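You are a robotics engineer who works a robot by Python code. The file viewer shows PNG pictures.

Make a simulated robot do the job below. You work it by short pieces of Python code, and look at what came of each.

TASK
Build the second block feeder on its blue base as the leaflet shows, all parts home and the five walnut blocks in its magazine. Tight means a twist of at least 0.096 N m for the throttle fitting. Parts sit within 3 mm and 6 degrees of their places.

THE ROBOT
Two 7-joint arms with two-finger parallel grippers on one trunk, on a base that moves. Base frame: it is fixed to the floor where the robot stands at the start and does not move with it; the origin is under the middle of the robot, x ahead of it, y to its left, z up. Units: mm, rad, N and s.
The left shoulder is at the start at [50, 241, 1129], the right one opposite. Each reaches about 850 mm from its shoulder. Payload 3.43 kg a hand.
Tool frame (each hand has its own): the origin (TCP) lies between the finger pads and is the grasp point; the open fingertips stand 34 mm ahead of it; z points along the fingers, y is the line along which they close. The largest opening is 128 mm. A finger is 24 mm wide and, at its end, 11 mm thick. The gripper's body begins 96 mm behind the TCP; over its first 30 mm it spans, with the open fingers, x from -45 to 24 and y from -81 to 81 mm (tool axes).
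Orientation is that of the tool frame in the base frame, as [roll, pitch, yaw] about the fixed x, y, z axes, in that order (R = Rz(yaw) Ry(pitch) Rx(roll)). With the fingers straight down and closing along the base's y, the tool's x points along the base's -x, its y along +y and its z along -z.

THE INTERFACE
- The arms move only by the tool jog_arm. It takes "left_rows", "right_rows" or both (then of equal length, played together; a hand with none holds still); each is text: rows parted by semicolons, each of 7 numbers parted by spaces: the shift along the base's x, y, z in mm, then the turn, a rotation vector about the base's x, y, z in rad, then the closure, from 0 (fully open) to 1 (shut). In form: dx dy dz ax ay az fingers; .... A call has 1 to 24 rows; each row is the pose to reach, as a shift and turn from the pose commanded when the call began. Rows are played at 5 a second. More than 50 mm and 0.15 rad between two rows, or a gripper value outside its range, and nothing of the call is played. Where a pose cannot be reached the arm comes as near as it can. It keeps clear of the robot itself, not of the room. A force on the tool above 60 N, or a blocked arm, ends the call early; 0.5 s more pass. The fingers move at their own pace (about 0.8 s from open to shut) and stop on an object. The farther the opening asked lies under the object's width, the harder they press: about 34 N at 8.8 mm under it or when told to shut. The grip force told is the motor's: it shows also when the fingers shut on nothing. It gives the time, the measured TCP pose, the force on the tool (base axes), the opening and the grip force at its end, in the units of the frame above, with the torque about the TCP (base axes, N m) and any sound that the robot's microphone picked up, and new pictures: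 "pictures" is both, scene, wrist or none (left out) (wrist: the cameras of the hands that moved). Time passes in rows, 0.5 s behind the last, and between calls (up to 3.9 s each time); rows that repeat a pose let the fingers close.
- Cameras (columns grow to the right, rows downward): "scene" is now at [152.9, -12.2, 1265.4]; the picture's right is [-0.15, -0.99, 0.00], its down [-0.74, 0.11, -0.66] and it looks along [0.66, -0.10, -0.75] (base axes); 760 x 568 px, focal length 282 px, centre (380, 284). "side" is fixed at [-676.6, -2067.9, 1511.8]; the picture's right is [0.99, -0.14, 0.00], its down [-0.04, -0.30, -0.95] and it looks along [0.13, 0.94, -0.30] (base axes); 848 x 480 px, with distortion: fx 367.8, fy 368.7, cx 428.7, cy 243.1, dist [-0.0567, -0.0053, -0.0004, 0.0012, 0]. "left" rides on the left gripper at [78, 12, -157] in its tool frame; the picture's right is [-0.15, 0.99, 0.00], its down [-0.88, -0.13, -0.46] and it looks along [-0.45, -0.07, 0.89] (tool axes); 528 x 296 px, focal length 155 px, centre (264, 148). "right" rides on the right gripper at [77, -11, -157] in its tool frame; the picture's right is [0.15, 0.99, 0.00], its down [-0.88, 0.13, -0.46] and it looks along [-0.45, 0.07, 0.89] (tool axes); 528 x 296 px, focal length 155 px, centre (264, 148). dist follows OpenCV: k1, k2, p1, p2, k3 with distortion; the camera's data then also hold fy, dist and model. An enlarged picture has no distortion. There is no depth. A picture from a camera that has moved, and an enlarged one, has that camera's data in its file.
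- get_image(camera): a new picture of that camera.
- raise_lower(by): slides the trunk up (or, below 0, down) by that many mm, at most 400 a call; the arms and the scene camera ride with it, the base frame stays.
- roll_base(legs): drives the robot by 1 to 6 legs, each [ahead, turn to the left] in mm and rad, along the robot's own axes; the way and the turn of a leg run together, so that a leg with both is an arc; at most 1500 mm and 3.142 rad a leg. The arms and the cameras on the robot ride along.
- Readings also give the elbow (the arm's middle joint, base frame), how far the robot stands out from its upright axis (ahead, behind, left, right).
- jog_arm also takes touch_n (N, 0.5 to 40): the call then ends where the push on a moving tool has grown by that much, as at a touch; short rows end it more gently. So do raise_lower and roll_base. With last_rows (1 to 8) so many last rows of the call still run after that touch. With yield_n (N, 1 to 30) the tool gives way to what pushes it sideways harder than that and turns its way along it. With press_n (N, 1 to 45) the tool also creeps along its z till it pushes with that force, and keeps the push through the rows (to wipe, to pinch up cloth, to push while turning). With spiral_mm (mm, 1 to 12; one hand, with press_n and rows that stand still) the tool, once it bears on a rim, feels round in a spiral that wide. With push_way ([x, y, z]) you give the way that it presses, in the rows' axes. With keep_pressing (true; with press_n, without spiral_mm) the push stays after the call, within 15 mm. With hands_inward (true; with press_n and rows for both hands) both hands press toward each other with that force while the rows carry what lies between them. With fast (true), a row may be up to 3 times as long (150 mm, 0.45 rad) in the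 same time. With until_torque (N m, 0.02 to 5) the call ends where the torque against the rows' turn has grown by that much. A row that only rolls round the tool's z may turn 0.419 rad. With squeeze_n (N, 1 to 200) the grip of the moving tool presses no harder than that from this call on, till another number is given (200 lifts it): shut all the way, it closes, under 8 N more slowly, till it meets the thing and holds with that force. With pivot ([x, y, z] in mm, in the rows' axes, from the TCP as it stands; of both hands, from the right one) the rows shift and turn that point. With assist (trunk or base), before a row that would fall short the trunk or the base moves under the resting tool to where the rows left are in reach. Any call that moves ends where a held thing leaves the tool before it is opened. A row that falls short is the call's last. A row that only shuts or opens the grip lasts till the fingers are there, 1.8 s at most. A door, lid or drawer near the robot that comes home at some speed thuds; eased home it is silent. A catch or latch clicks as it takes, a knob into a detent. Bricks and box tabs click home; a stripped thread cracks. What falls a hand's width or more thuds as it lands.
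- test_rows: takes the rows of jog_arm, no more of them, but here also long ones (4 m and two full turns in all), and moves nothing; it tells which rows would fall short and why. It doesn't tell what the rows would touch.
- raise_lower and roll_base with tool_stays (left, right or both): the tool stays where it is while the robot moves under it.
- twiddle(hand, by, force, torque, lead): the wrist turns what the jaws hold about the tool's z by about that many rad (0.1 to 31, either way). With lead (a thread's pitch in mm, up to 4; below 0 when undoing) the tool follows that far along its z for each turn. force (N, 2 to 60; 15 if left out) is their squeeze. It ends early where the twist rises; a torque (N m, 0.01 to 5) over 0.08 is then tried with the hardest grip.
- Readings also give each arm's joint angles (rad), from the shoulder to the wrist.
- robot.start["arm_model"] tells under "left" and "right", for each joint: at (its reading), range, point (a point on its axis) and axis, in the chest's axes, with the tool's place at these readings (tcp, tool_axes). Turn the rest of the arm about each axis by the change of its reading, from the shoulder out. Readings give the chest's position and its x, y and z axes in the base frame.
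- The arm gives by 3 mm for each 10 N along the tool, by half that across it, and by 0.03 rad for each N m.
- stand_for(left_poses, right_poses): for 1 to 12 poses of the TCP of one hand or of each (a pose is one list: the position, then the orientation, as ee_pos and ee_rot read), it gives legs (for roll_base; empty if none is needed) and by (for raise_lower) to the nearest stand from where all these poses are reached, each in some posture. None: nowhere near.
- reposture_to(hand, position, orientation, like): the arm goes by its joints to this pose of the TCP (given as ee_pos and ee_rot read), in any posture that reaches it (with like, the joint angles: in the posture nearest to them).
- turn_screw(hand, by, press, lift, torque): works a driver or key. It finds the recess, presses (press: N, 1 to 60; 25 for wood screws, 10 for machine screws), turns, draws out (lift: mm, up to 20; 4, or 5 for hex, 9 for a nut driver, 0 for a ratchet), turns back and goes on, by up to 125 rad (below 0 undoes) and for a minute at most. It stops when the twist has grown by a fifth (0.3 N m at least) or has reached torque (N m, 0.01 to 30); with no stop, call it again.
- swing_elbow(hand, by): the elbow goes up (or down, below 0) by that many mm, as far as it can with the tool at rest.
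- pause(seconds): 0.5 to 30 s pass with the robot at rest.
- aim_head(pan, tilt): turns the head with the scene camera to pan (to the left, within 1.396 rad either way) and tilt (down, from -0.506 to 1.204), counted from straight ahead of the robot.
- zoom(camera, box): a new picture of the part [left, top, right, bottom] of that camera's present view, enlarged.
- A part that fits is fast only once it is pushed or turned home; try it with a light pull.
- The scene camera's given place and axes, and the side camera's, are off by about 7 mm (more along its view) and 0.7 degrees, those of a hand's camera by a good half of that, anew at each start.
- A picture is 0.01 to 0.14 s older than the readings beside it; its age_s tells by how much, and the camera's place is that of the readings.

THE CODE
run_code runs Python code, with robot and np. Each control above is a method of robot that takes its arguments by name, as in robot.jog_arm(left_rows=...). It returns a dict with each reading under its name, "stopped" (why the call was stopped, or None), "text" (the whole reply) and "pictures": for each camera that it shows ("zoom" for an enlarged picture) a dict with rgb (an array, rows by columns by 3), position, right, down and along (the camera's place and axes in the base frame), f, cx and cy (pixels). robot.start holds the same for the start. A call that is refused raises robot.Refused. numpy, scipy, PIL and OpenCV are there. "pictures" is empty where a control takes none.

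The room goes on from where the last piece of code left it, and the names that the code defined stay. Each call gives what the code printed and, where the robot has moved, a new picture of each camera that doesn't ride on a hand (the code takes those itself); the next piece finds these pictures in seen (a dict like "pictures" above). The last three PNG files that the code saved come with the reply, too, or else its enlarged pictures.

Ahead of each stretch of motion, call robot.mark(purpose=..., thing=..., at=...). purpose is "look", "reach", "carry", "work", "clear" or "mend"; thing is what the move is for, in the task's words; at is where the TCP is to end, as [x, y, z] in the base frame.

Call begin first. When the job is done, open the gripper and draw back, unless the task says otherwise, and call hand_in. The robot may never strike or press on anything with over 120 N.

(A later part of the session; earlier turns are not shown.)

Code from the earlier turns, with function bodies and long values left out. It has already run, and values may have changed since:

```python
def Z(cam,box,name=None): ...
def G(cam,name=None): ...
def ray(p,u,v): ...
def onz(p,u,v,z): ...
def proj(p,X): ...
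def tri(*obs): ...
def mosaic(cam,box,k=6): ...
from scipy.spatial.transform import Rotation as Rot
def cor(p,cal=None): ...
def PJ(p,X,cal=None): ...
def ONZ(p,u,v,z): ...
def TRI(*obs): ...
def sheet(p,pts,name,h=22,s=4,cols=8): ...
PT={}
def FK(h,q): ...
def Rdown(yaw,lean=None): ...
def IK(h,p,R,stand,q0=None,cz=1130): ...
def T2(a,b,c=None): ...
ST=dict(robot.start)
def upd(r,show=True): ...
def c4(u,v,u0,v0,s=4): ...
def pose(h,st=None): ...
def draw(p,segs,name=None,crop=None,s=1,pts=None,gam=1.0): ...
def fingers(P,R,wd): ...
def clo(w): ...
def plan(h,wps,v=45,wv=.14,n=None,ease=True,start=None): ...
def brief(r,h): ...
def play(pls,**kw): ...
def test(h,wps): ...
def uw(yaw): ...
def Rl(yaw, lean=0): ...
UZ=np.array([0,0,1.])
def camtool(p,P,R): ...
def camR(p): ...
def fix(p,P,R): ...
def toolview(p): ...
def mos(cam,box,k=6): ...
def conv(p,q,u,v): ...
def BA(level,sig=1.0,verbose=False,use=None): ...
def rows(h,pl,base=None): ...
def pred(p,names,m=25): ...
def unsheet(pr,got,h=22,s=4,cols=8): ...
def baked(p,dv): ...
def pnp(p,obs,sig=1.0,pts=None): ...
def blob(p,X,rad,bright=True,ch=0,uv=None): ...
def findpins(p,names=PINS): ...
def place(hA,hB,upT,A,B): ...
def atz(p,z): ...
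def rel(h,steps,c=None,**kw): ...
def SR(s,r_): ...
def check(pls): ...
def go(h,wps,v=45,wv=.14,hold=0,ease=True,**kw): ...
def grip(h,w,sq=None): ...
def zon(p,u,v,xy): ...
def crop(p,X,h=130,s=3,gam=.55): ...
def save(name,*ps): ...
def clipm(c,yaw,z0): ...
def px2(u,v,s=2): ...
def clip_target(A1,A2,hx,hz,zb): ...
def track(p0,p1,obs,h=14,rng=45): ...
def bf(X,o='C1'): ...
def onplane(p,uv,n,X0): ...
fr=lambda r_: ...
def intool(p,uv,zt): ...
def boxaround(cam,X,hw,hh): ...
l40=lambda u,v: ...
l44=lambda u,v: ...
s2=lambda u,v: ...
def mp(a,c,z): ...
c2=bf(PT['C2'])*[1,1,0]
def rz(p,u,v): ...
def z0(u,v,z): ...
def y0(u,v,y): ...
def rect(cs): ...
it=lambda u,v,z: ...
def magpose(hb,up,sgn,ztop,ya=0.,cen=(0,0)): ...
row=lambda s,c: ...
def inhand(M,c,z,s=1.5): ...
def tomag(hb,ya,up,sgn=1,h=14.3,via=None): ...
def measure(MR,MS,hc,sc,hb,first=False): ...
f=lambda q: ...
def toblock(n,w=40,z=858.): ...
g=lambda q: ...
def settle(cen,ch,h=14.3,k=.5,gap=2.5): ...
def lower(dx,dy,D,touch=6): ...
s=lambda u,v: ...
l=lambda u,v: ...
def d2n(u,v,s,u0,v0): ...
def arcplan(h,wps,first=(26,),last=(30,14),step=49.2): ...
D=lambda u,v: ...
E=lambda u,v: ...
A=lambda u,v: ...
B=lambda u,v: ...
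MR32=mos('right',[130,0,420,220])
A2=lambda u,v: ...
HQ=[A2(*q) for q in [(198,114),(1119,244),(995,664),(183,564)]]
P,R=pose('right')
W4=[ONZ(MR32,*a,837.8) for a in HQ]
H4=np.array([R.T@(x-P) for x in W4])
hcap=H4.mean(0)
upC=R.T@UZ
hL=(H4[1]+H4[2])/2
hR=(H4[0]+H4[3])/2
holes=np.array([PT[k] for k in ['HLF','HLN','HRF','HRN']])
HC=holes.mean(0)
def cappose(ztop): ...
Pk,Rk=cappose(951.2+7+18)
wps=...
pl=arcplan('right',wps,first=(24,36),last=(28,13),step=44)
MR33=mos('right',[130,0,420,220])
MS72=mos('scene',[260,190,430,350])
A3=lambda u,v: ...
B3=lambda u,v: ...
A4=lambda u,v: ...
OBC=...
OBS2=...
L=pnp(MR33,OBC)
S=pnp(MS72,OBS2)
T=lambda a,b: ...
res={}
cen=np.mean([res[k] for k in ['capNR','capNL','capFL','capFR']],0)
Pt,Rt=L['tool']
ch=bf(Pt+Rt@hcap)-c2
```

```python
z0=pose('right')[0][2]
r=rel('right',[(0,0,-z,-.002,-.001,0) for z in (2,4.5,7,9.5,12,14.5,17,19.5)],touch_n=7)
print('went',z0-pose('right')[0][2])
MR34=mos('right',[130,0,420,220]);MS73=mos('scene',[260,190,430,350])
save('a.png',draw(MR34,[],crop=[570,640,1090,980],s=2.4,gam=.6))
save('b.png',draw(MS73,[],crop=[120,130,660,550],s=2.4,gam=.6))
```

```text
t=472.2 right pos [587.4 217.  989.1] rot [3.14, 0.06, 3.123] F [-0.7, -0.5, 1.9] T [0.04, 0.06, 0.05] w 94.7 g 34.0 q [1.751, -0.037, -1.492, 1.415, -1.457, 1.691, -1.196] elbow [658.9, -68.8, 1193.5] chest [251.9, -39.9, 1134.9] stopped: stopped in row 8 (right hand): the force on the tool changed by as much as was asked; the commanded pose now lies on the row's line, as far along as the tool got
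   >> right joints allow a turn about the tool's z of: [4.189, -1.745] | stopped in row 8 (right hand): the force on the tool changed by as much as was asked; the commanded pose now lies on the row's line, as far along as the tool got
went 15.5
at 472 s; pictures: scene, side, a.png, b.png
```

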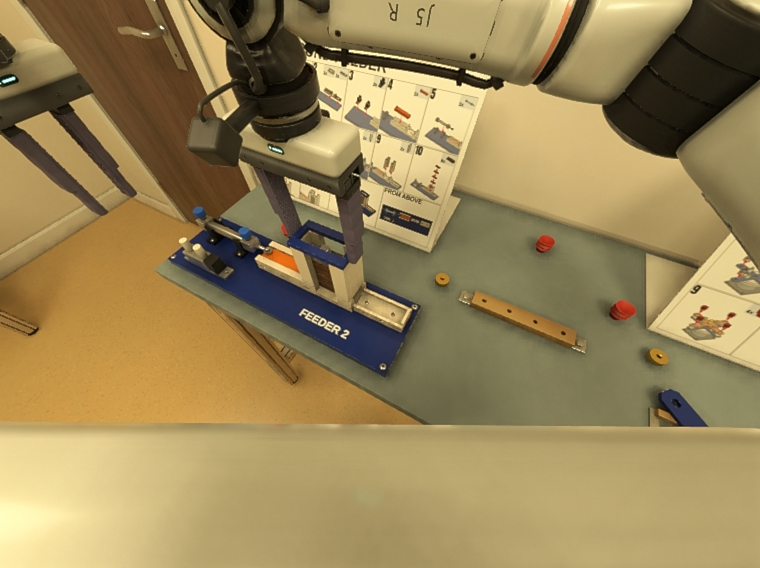

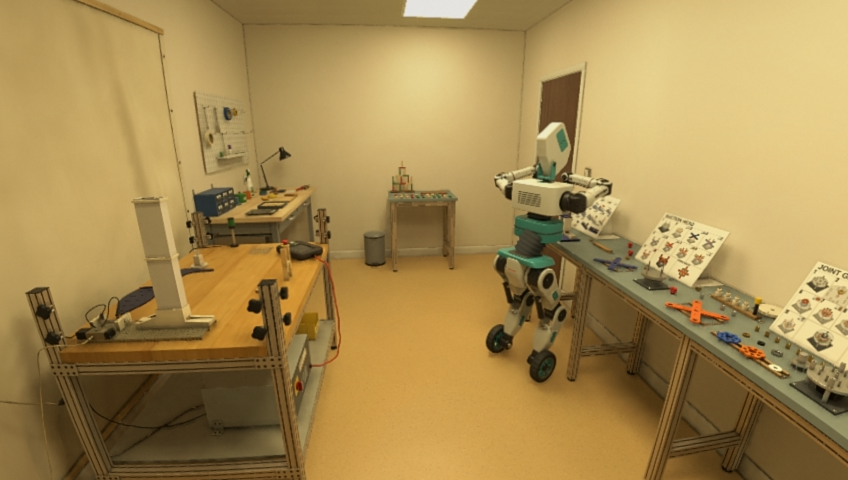

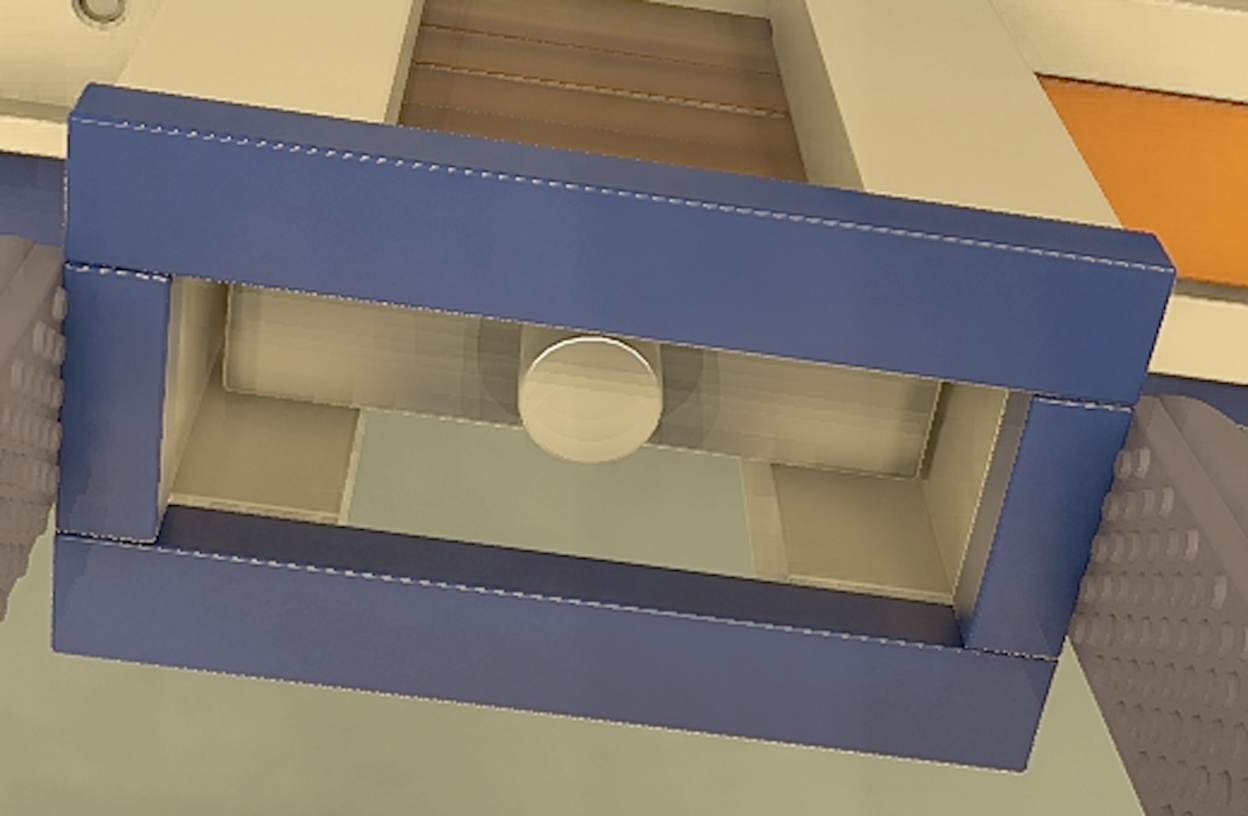

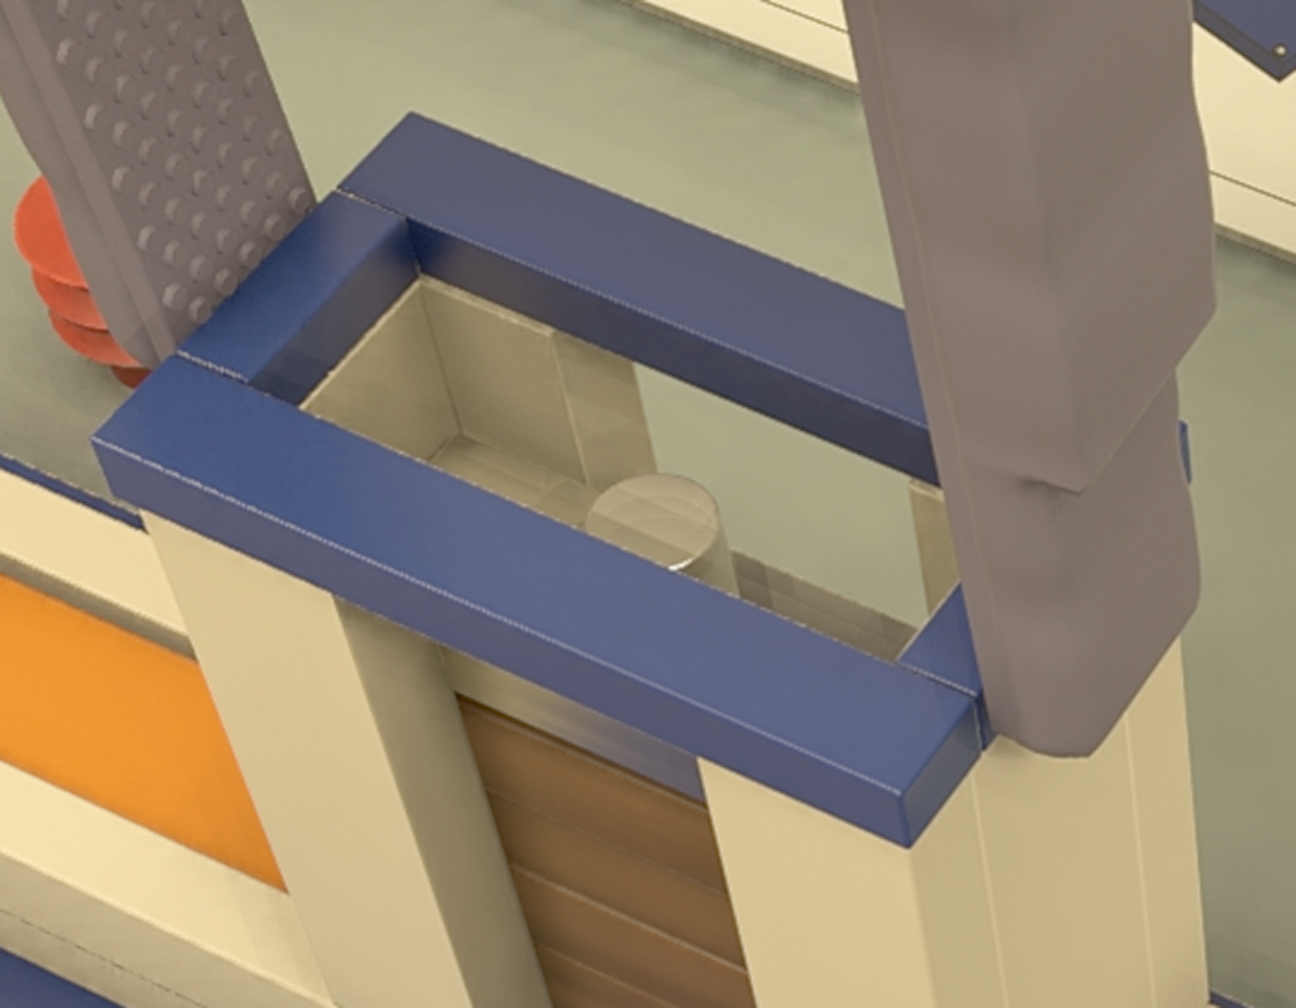

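```python
P,R=pose('right');z1=P[2]
robot.mark(purpose='work',thing='cap',at=list(np.round(P-[0,0,1],1)))
r=rel('right',[(0,0,-z) for z in (2.5,5,7.5,10,12)],touch_n=26)
print('went',z1-pose('right')[0][2], r.get('heard'))
MR35=mos('right',[130,0,420,220]);MS74=mos('scene',[260,190,430,350])
L=pnp(MR35,track(MR33,MR35,{k:v for k,v in OBC.items() if k[0]!='H'}));S=pnp(MS74,track(MS72,MS74,{k:v for k,v in OBS2.items() if k[0]!='H'}))
save('a.png',draw(MR35,[],crop=[570,640,1090,980],s=2.4,gam=.6))
save('b.png',draw(MS74,[],crop=[120,130,660,550],s=2.4,gam=.6))
```

```text
t=473.5 right pos [587.  216.7 988.9] rot [3.14, 0.063, 3.122] F [0.6, -1.4, 26.0] T [-0.3, 0.13, 0.09] w 94.7 g 33.9 q [1.749, -0.037, -1.492, 1.417, -1.463, 1.689, -1.196] elbow [658.9, -68.8, 1193.5] chest [249.5, -40.6, 1136.3] stopped: None
   >> right joints allow a turn about the tool's z of: [4.189, -1.745]
went 0.20000000000004547 None
pnp right dv [ 0.25  0.34 -0.57] [ 0.29 -0.24  1.38] res {'T1': [0.8, 0.1], 'T2': [1.4, -0.2], 'SBR': [-0.7, -0.9], 'SFR': [-1.0, 0.0], 'pp': [-0.1, 0.9]}
pnp scene dv [ 0.5   0.27 -0.58] [-0.12  0.32  0.09] res {'T1': [-0.1, 0.3], 'T2': [0.3, 0.8], 'SBR': [0.1, -0.7], 'pp': [-0.1, -0.3]}
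at 474 s; pictures: scene, side, a.png, b.png
```

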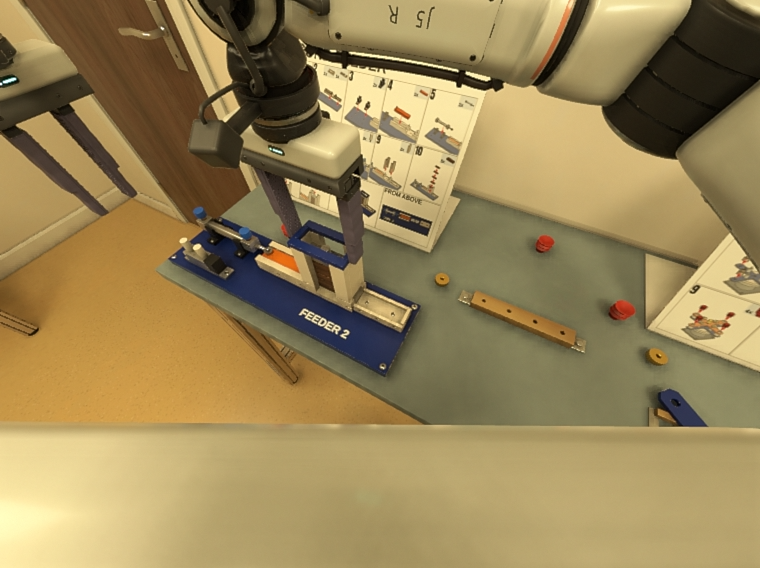

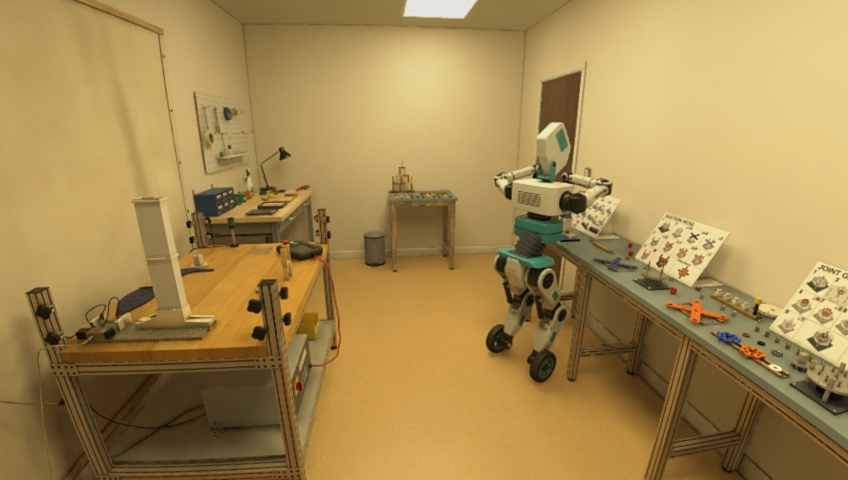

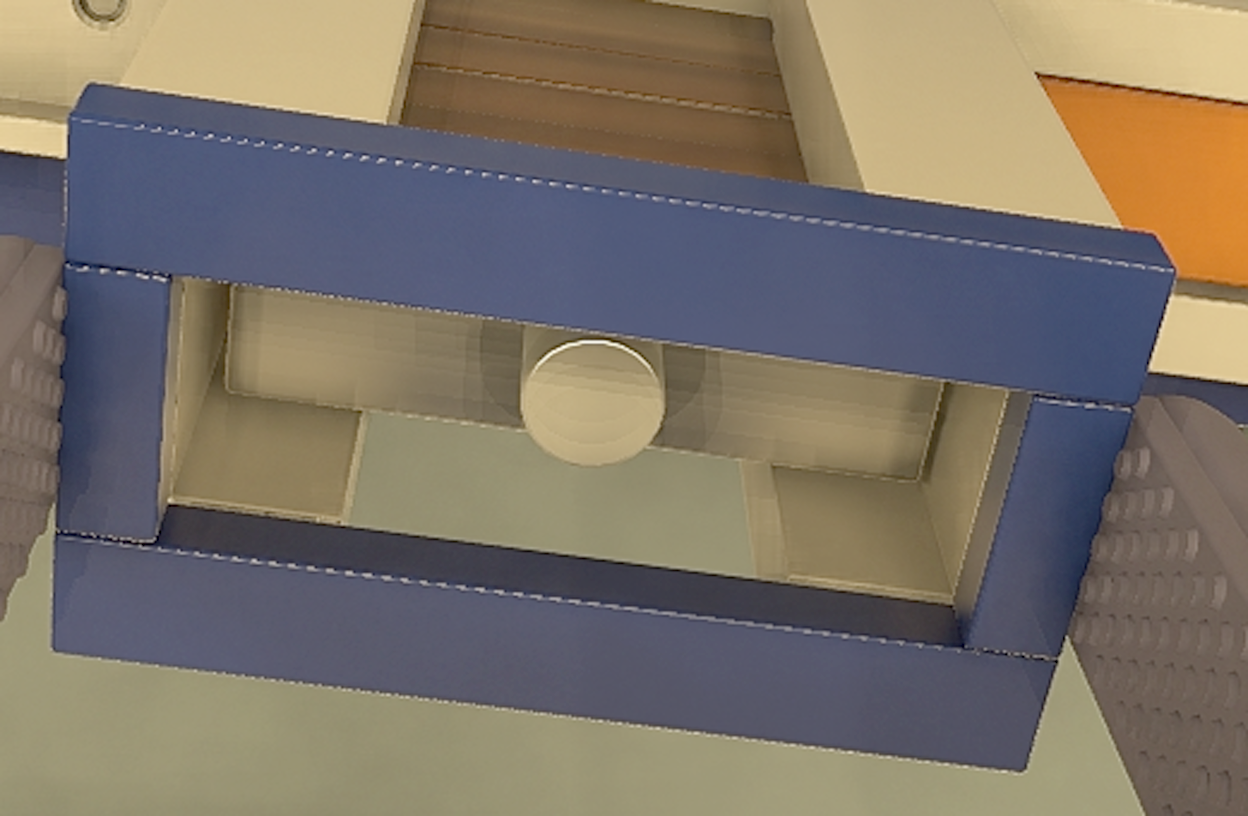

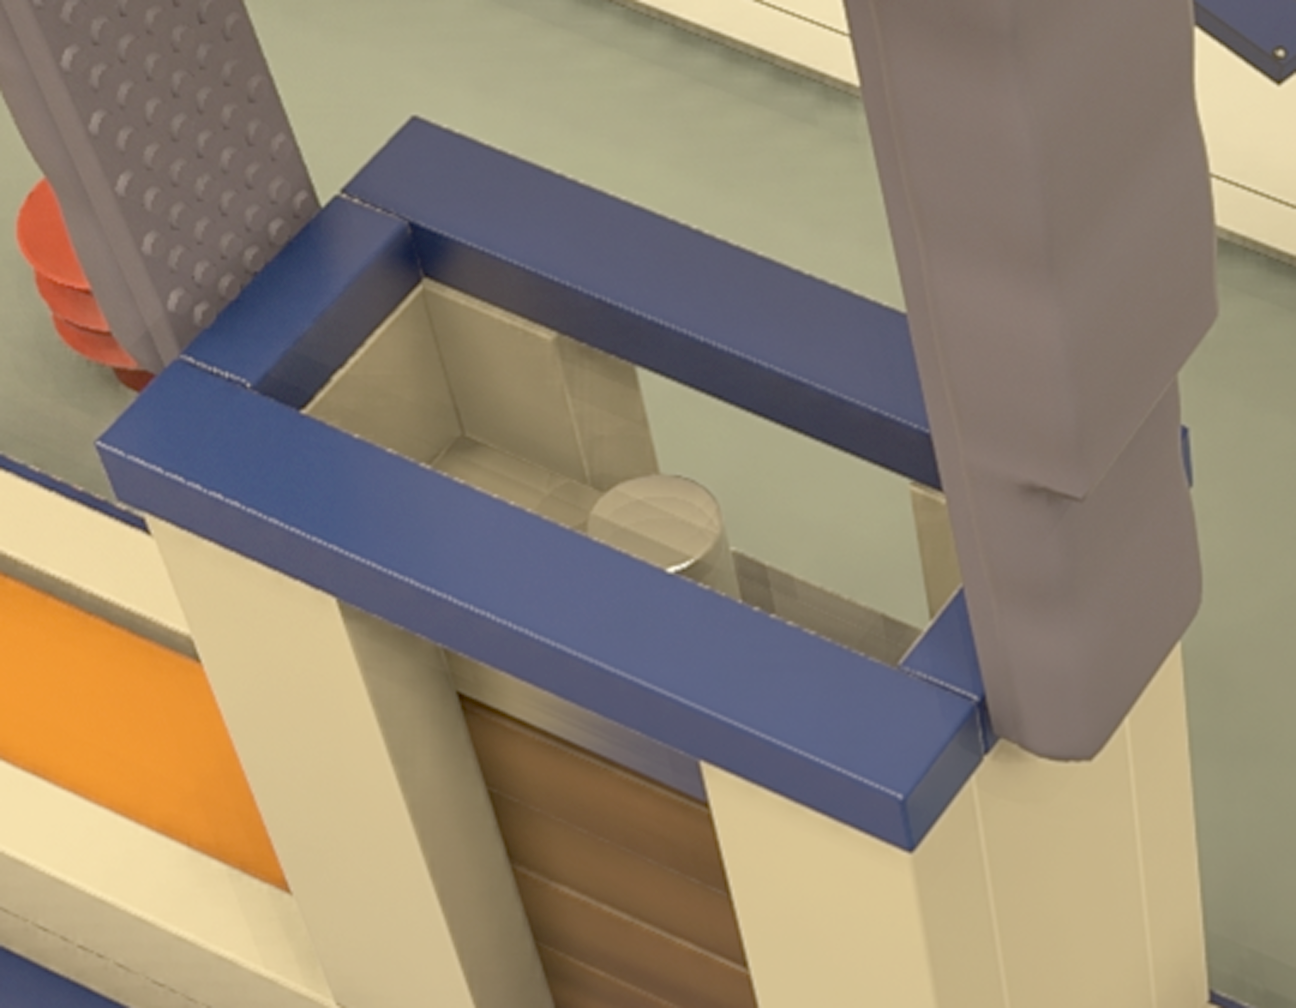

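```python
A5=lambda u,v:d2n(u,v,2.4,570,640);B5=lambda u,v:d2n(u,v,2.4,120,130)
for n,a,b in [('capNR',(69,117),(905,795)),('capNL',(1175,268),(96,443)),('capFL',(1025,771),(415,116)),('capFR',(52,651),(1187,426)),('underNR',(90,84),(912,853)),('underNL',(1156,234),(118,503)),('win under FL',(953,605),(425,277)),('col FLi top',(790,579),(555,337)),('mouth FL',(950,596),(426,289))]:
    x,e=TRI((L,*A5(*a)),(S,*B5(*b)));print(n,bf(x)-c2,e)
save('a.png',draw(MS74,[],crop=[230,200,400,320],s=6,gam=.6))
save('b.png',draw(MS74,[],crop=[400,380,600,530],s=6,gam=.6))
```

```text
capNR [-48.46 -26.05 960.65] [0.0, 0.0]
capNL [ 47.18 -26.29 960.69] [0.0, 0.0]
capFL [ 47.66  27.9  960.  ] [0.0, 0.0]
capFR [-48.4   27.21 960.85] [0.1, 0.1]
underNR [-48.31 -26.2  951.84] [0.1, 0.1]
underNL [ 47.89 -25.83 951.05] [0.1, 0.1]
win under FL [ 38.31  14.34 952.42] [0.1, 0.1]
col FLi top [ 22.06  14.61 950.95] [0.1, 0.1]
mouth FL [ 38.15  13.98 951.15] [0.2, 0.2]
at 474 s; pictures: a.png, b.png
```

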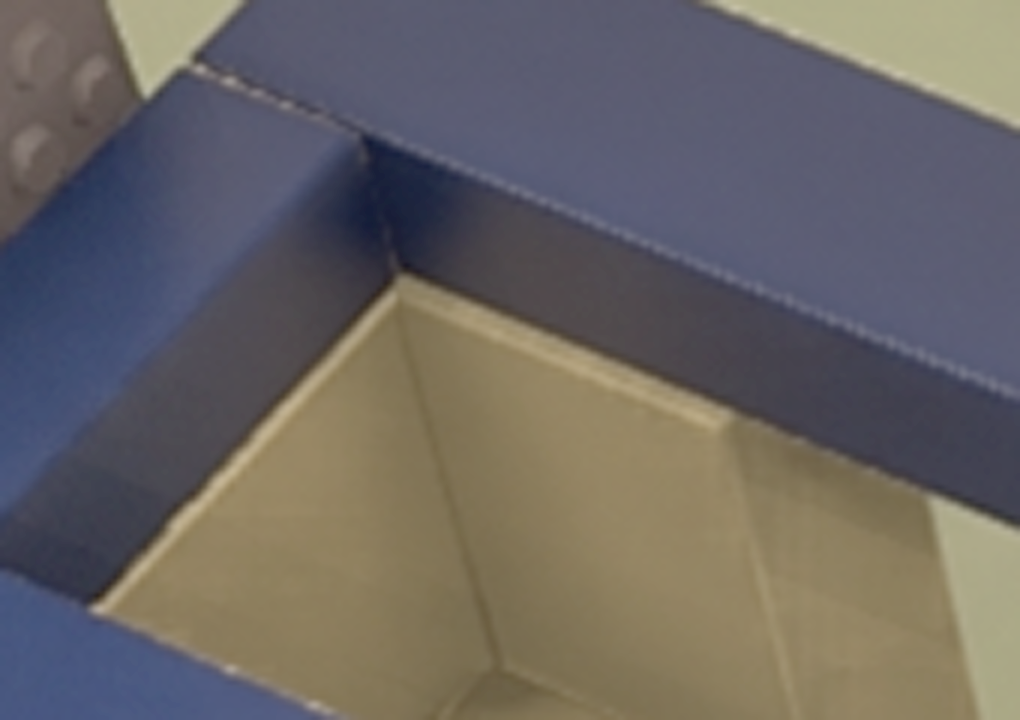

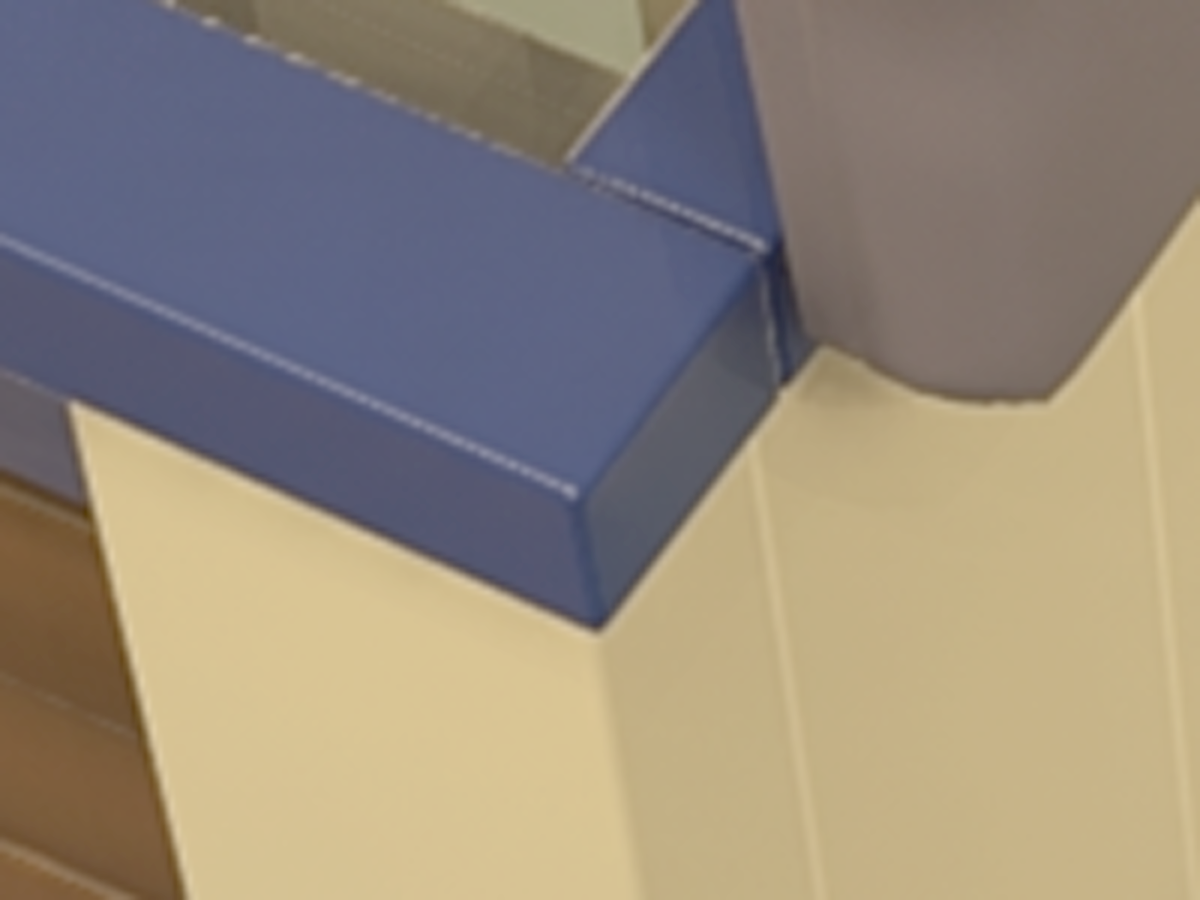

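```python
z2=pose('right')[0][2]
r=rel('right',[(0,0,-z) for z in (2.5,5,7)],touch_n=15)
print('went',z2-pose('right')[0][2], r.get('heard'))
MS75=mos('scene',[260,190,430,350])
save('a.png',draw(MS75,[],crop=[230,200,400,320],s=6,gam=.6))
```

```text
t=474.3 right pos [587.  216.7 988.7] rot [3.137, 0.064, 3.123] F [-1.4, -2.5, 37.4] T [-0.3, 0.02, 0.08] w 94.9 g 33.8 q [1.747, -0.038, -1.494, 1.415, -1.466, 1.688, -1.196] elbow [658.9, -67.8, 1192.4] chest [249.3, -41.7, 1135.6] stopped: None
   >> right joints allow a turn about the tool's z of: [4.189, -1.745]
went 0.1999999999999318 None
at 474 s; pictures: scene, side, a.png
```

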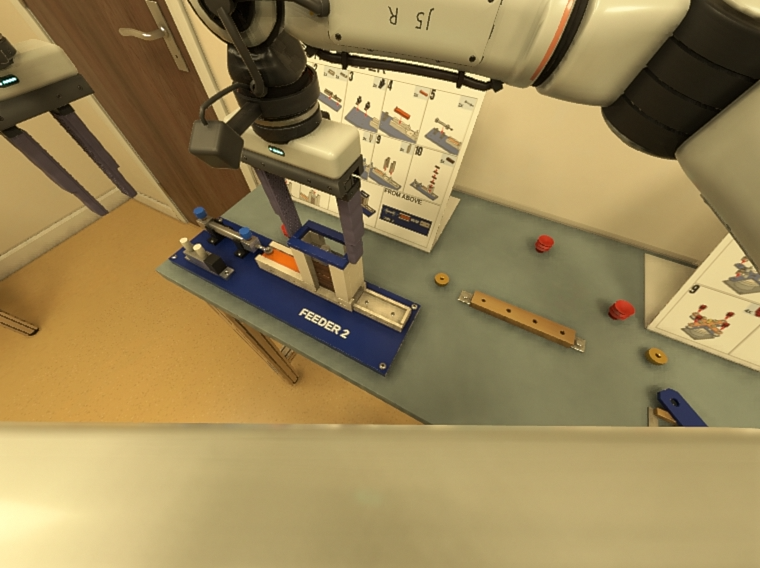

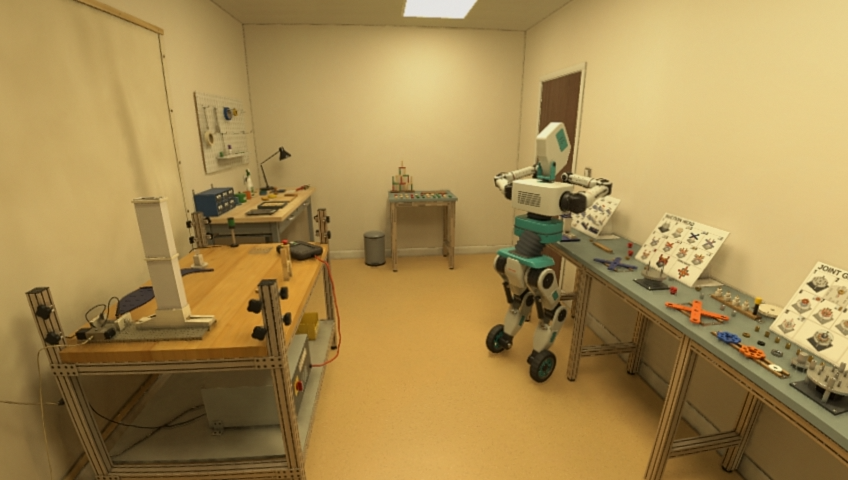

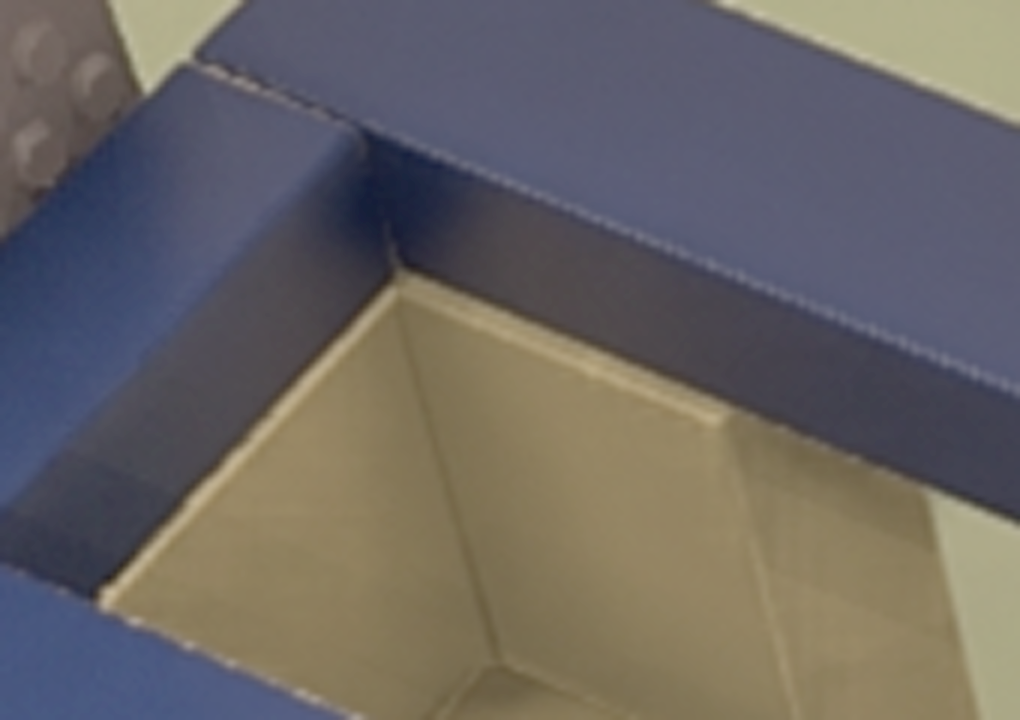

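```python
P,R=pose('right');Pe=np.array([540,-60,1060.])
robot.mark(purpose='clear',thing='cap',at=list(Pe))
r=rel('right',[(0,0,9),(0,0,17.5)])
print(ST['right_contact_force'])
if abs(ST['right_contact_force'][2])<8:
    r=rel('right',[(0,0,0)],c=clo(112))
    P,R=pose('right')
    if ST['right_width']>108:
        r=go('right',[(P+[0,0,38],None,None),(P+[-8,-60,66],None,None),(Pe,None,None)],v=42)
MS76=mos('scene',[140,170,440,390])
save('a.png',draw(MS76,[],s=.85,gam=.8))
```

```text
t=475.2 right pos [587.9 216.6 989. ] rot [3.137, 0.057, 3.123] F [-2.0, 0.9, 0.7] T [0.11, 0.1, 0.06] w 94.6 g 33.5 q [1.749, -0.031, -1.491, 1.421, -1.459, 1.689, -1.196] elbow [663.0, -69.0, 1191.0] chest [250.8, -39.8, 1135.5] stopped: None
   >> right joints allow a turn about the tool's z of: [4.189, -1.745]
[-2.0, 0.9, 0.7]
t=475.9 right pos [588.8 215.7 988.1] rot [3.139, 0.057, 3.123] F [1.3, -1.5, -0.5] T [0.01, 0.0, -0.02] w 111.8 g 0.1 q [1.747, -0.028, -1.492, 1.422, -1.461, 1.688, -1.199] elbow [662.6, -70.0, 1191.4] chest [251.0, -39.8, 1135.8] stopped: None
   >> right joints allow a turn about the tool's z of: [4.189, -1.745]
t=478.2 right pos [ 540.6  -57.9 1060.4] rot [3.137, 0.06, 3.121] F [0.6, -0.7, 0.9] T [0.02, 0.0, 0.03] w 111.8 g 0.0 q [1.937, 0.723, -1.225, 2.375, -0.998, 1.784, -0.908] elbow [690.1, -302.5, 1231.9] chest [251.7, -39.9, 1136.1] stopped: None
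   >> right joints allow a turn about the tool's z of: [4.363, 0.0]
   err [0.6 2.1 0.4] [ 1.94 -3.04 -1.88] rows 9
at 478 s; pictures: scene, side, a.png
```

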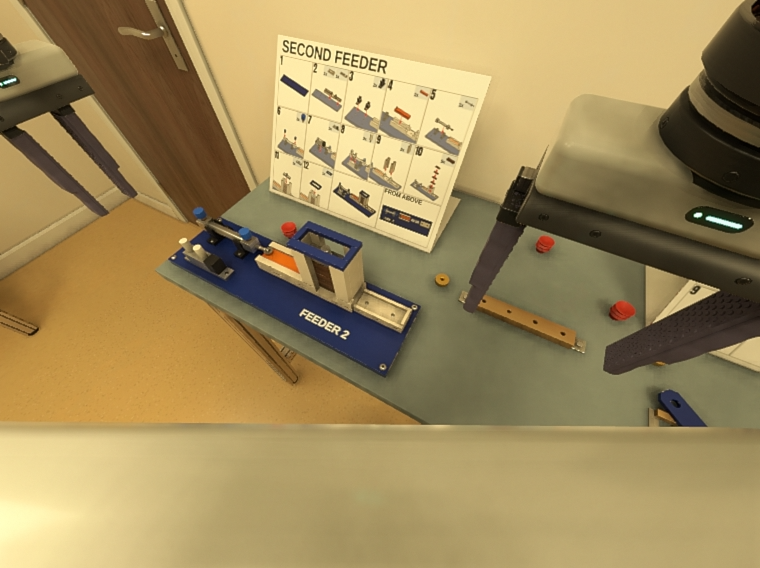

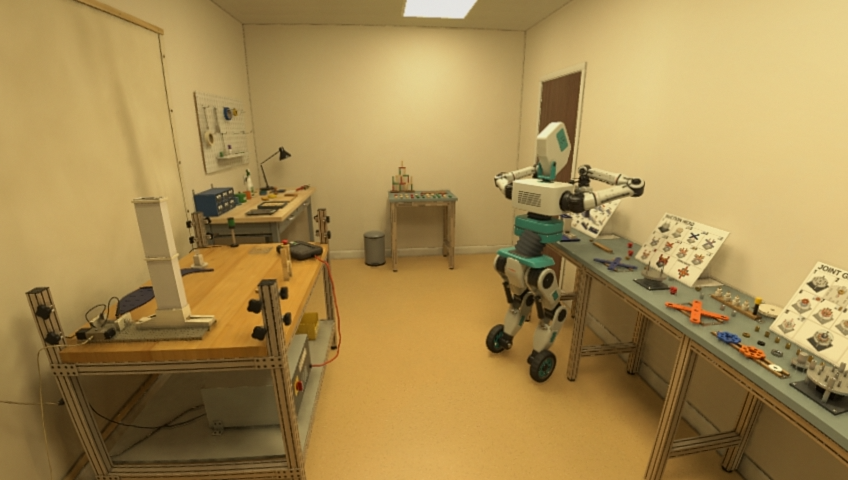

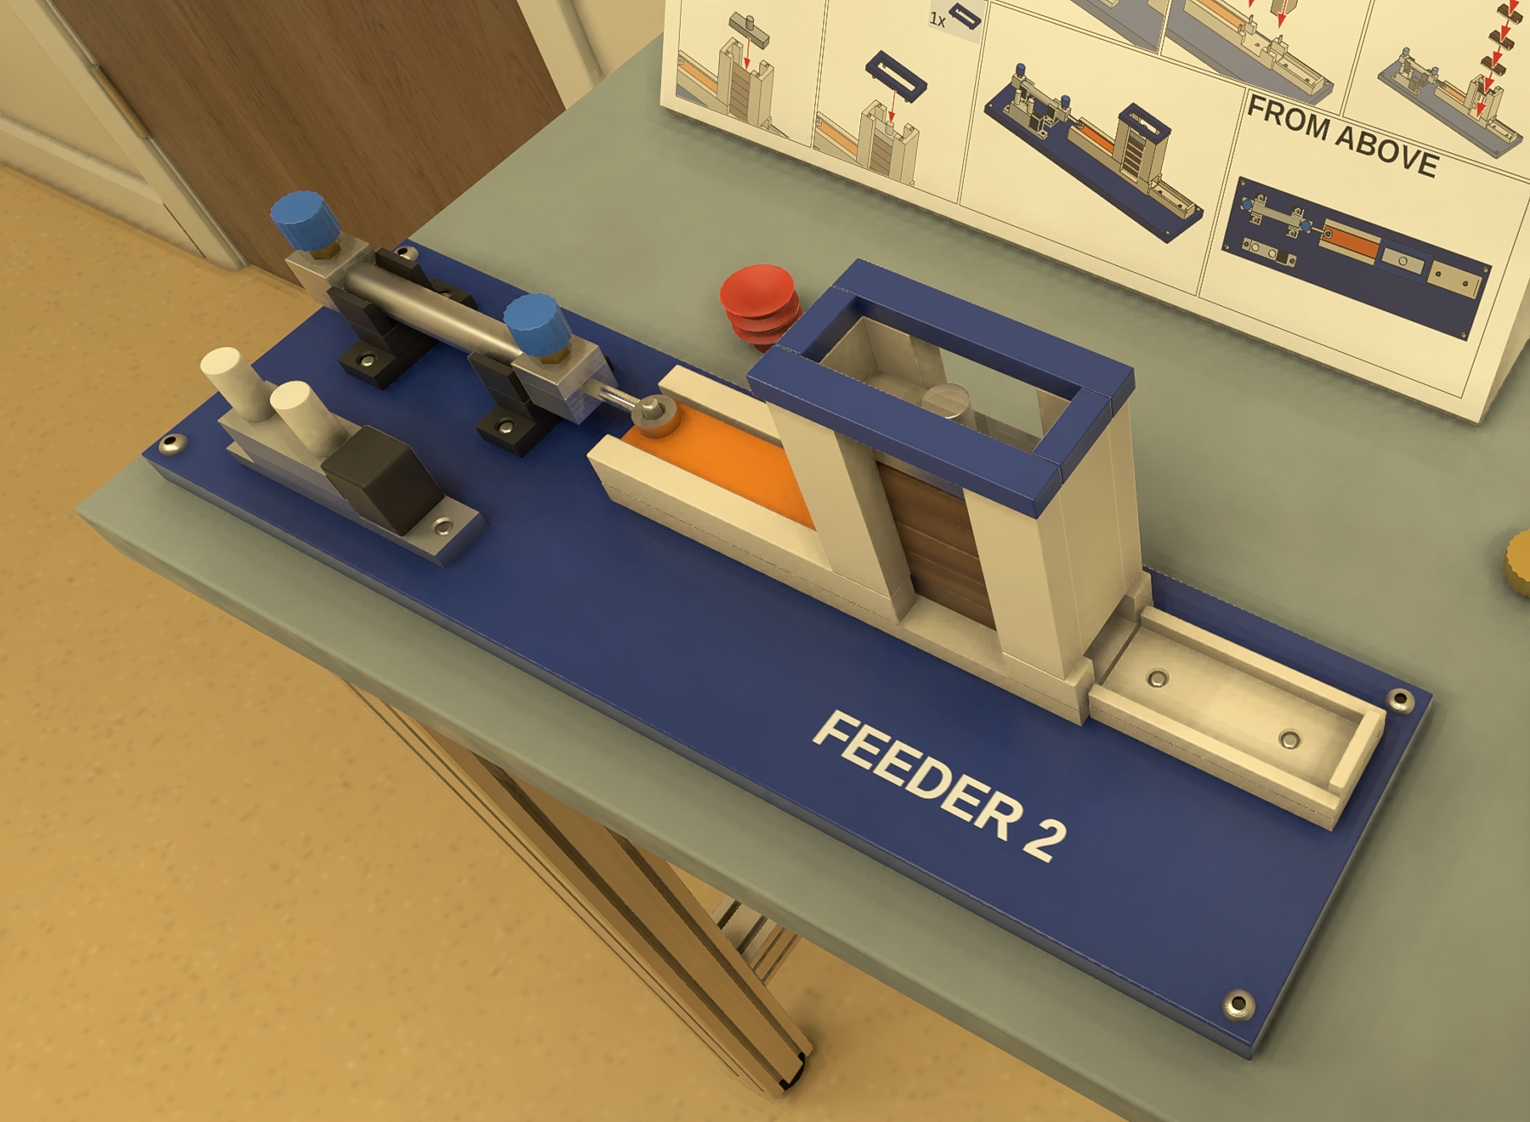

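```python
ML=mos('scene',[262,28,498,256])
save('a.png',draw(ML,[],s=1.05,gam=1.0))
MLH=mos('left',[60,0,470,230])
save('b.png',draw(MLH,[],s=.62,gam=.75))
save('c.png',draw(MS76,[],crop=[150,190,900,700],s=1.8,gam=.65))
```

```text
at 478 s; pictures: a.png, b.png, c.png
```

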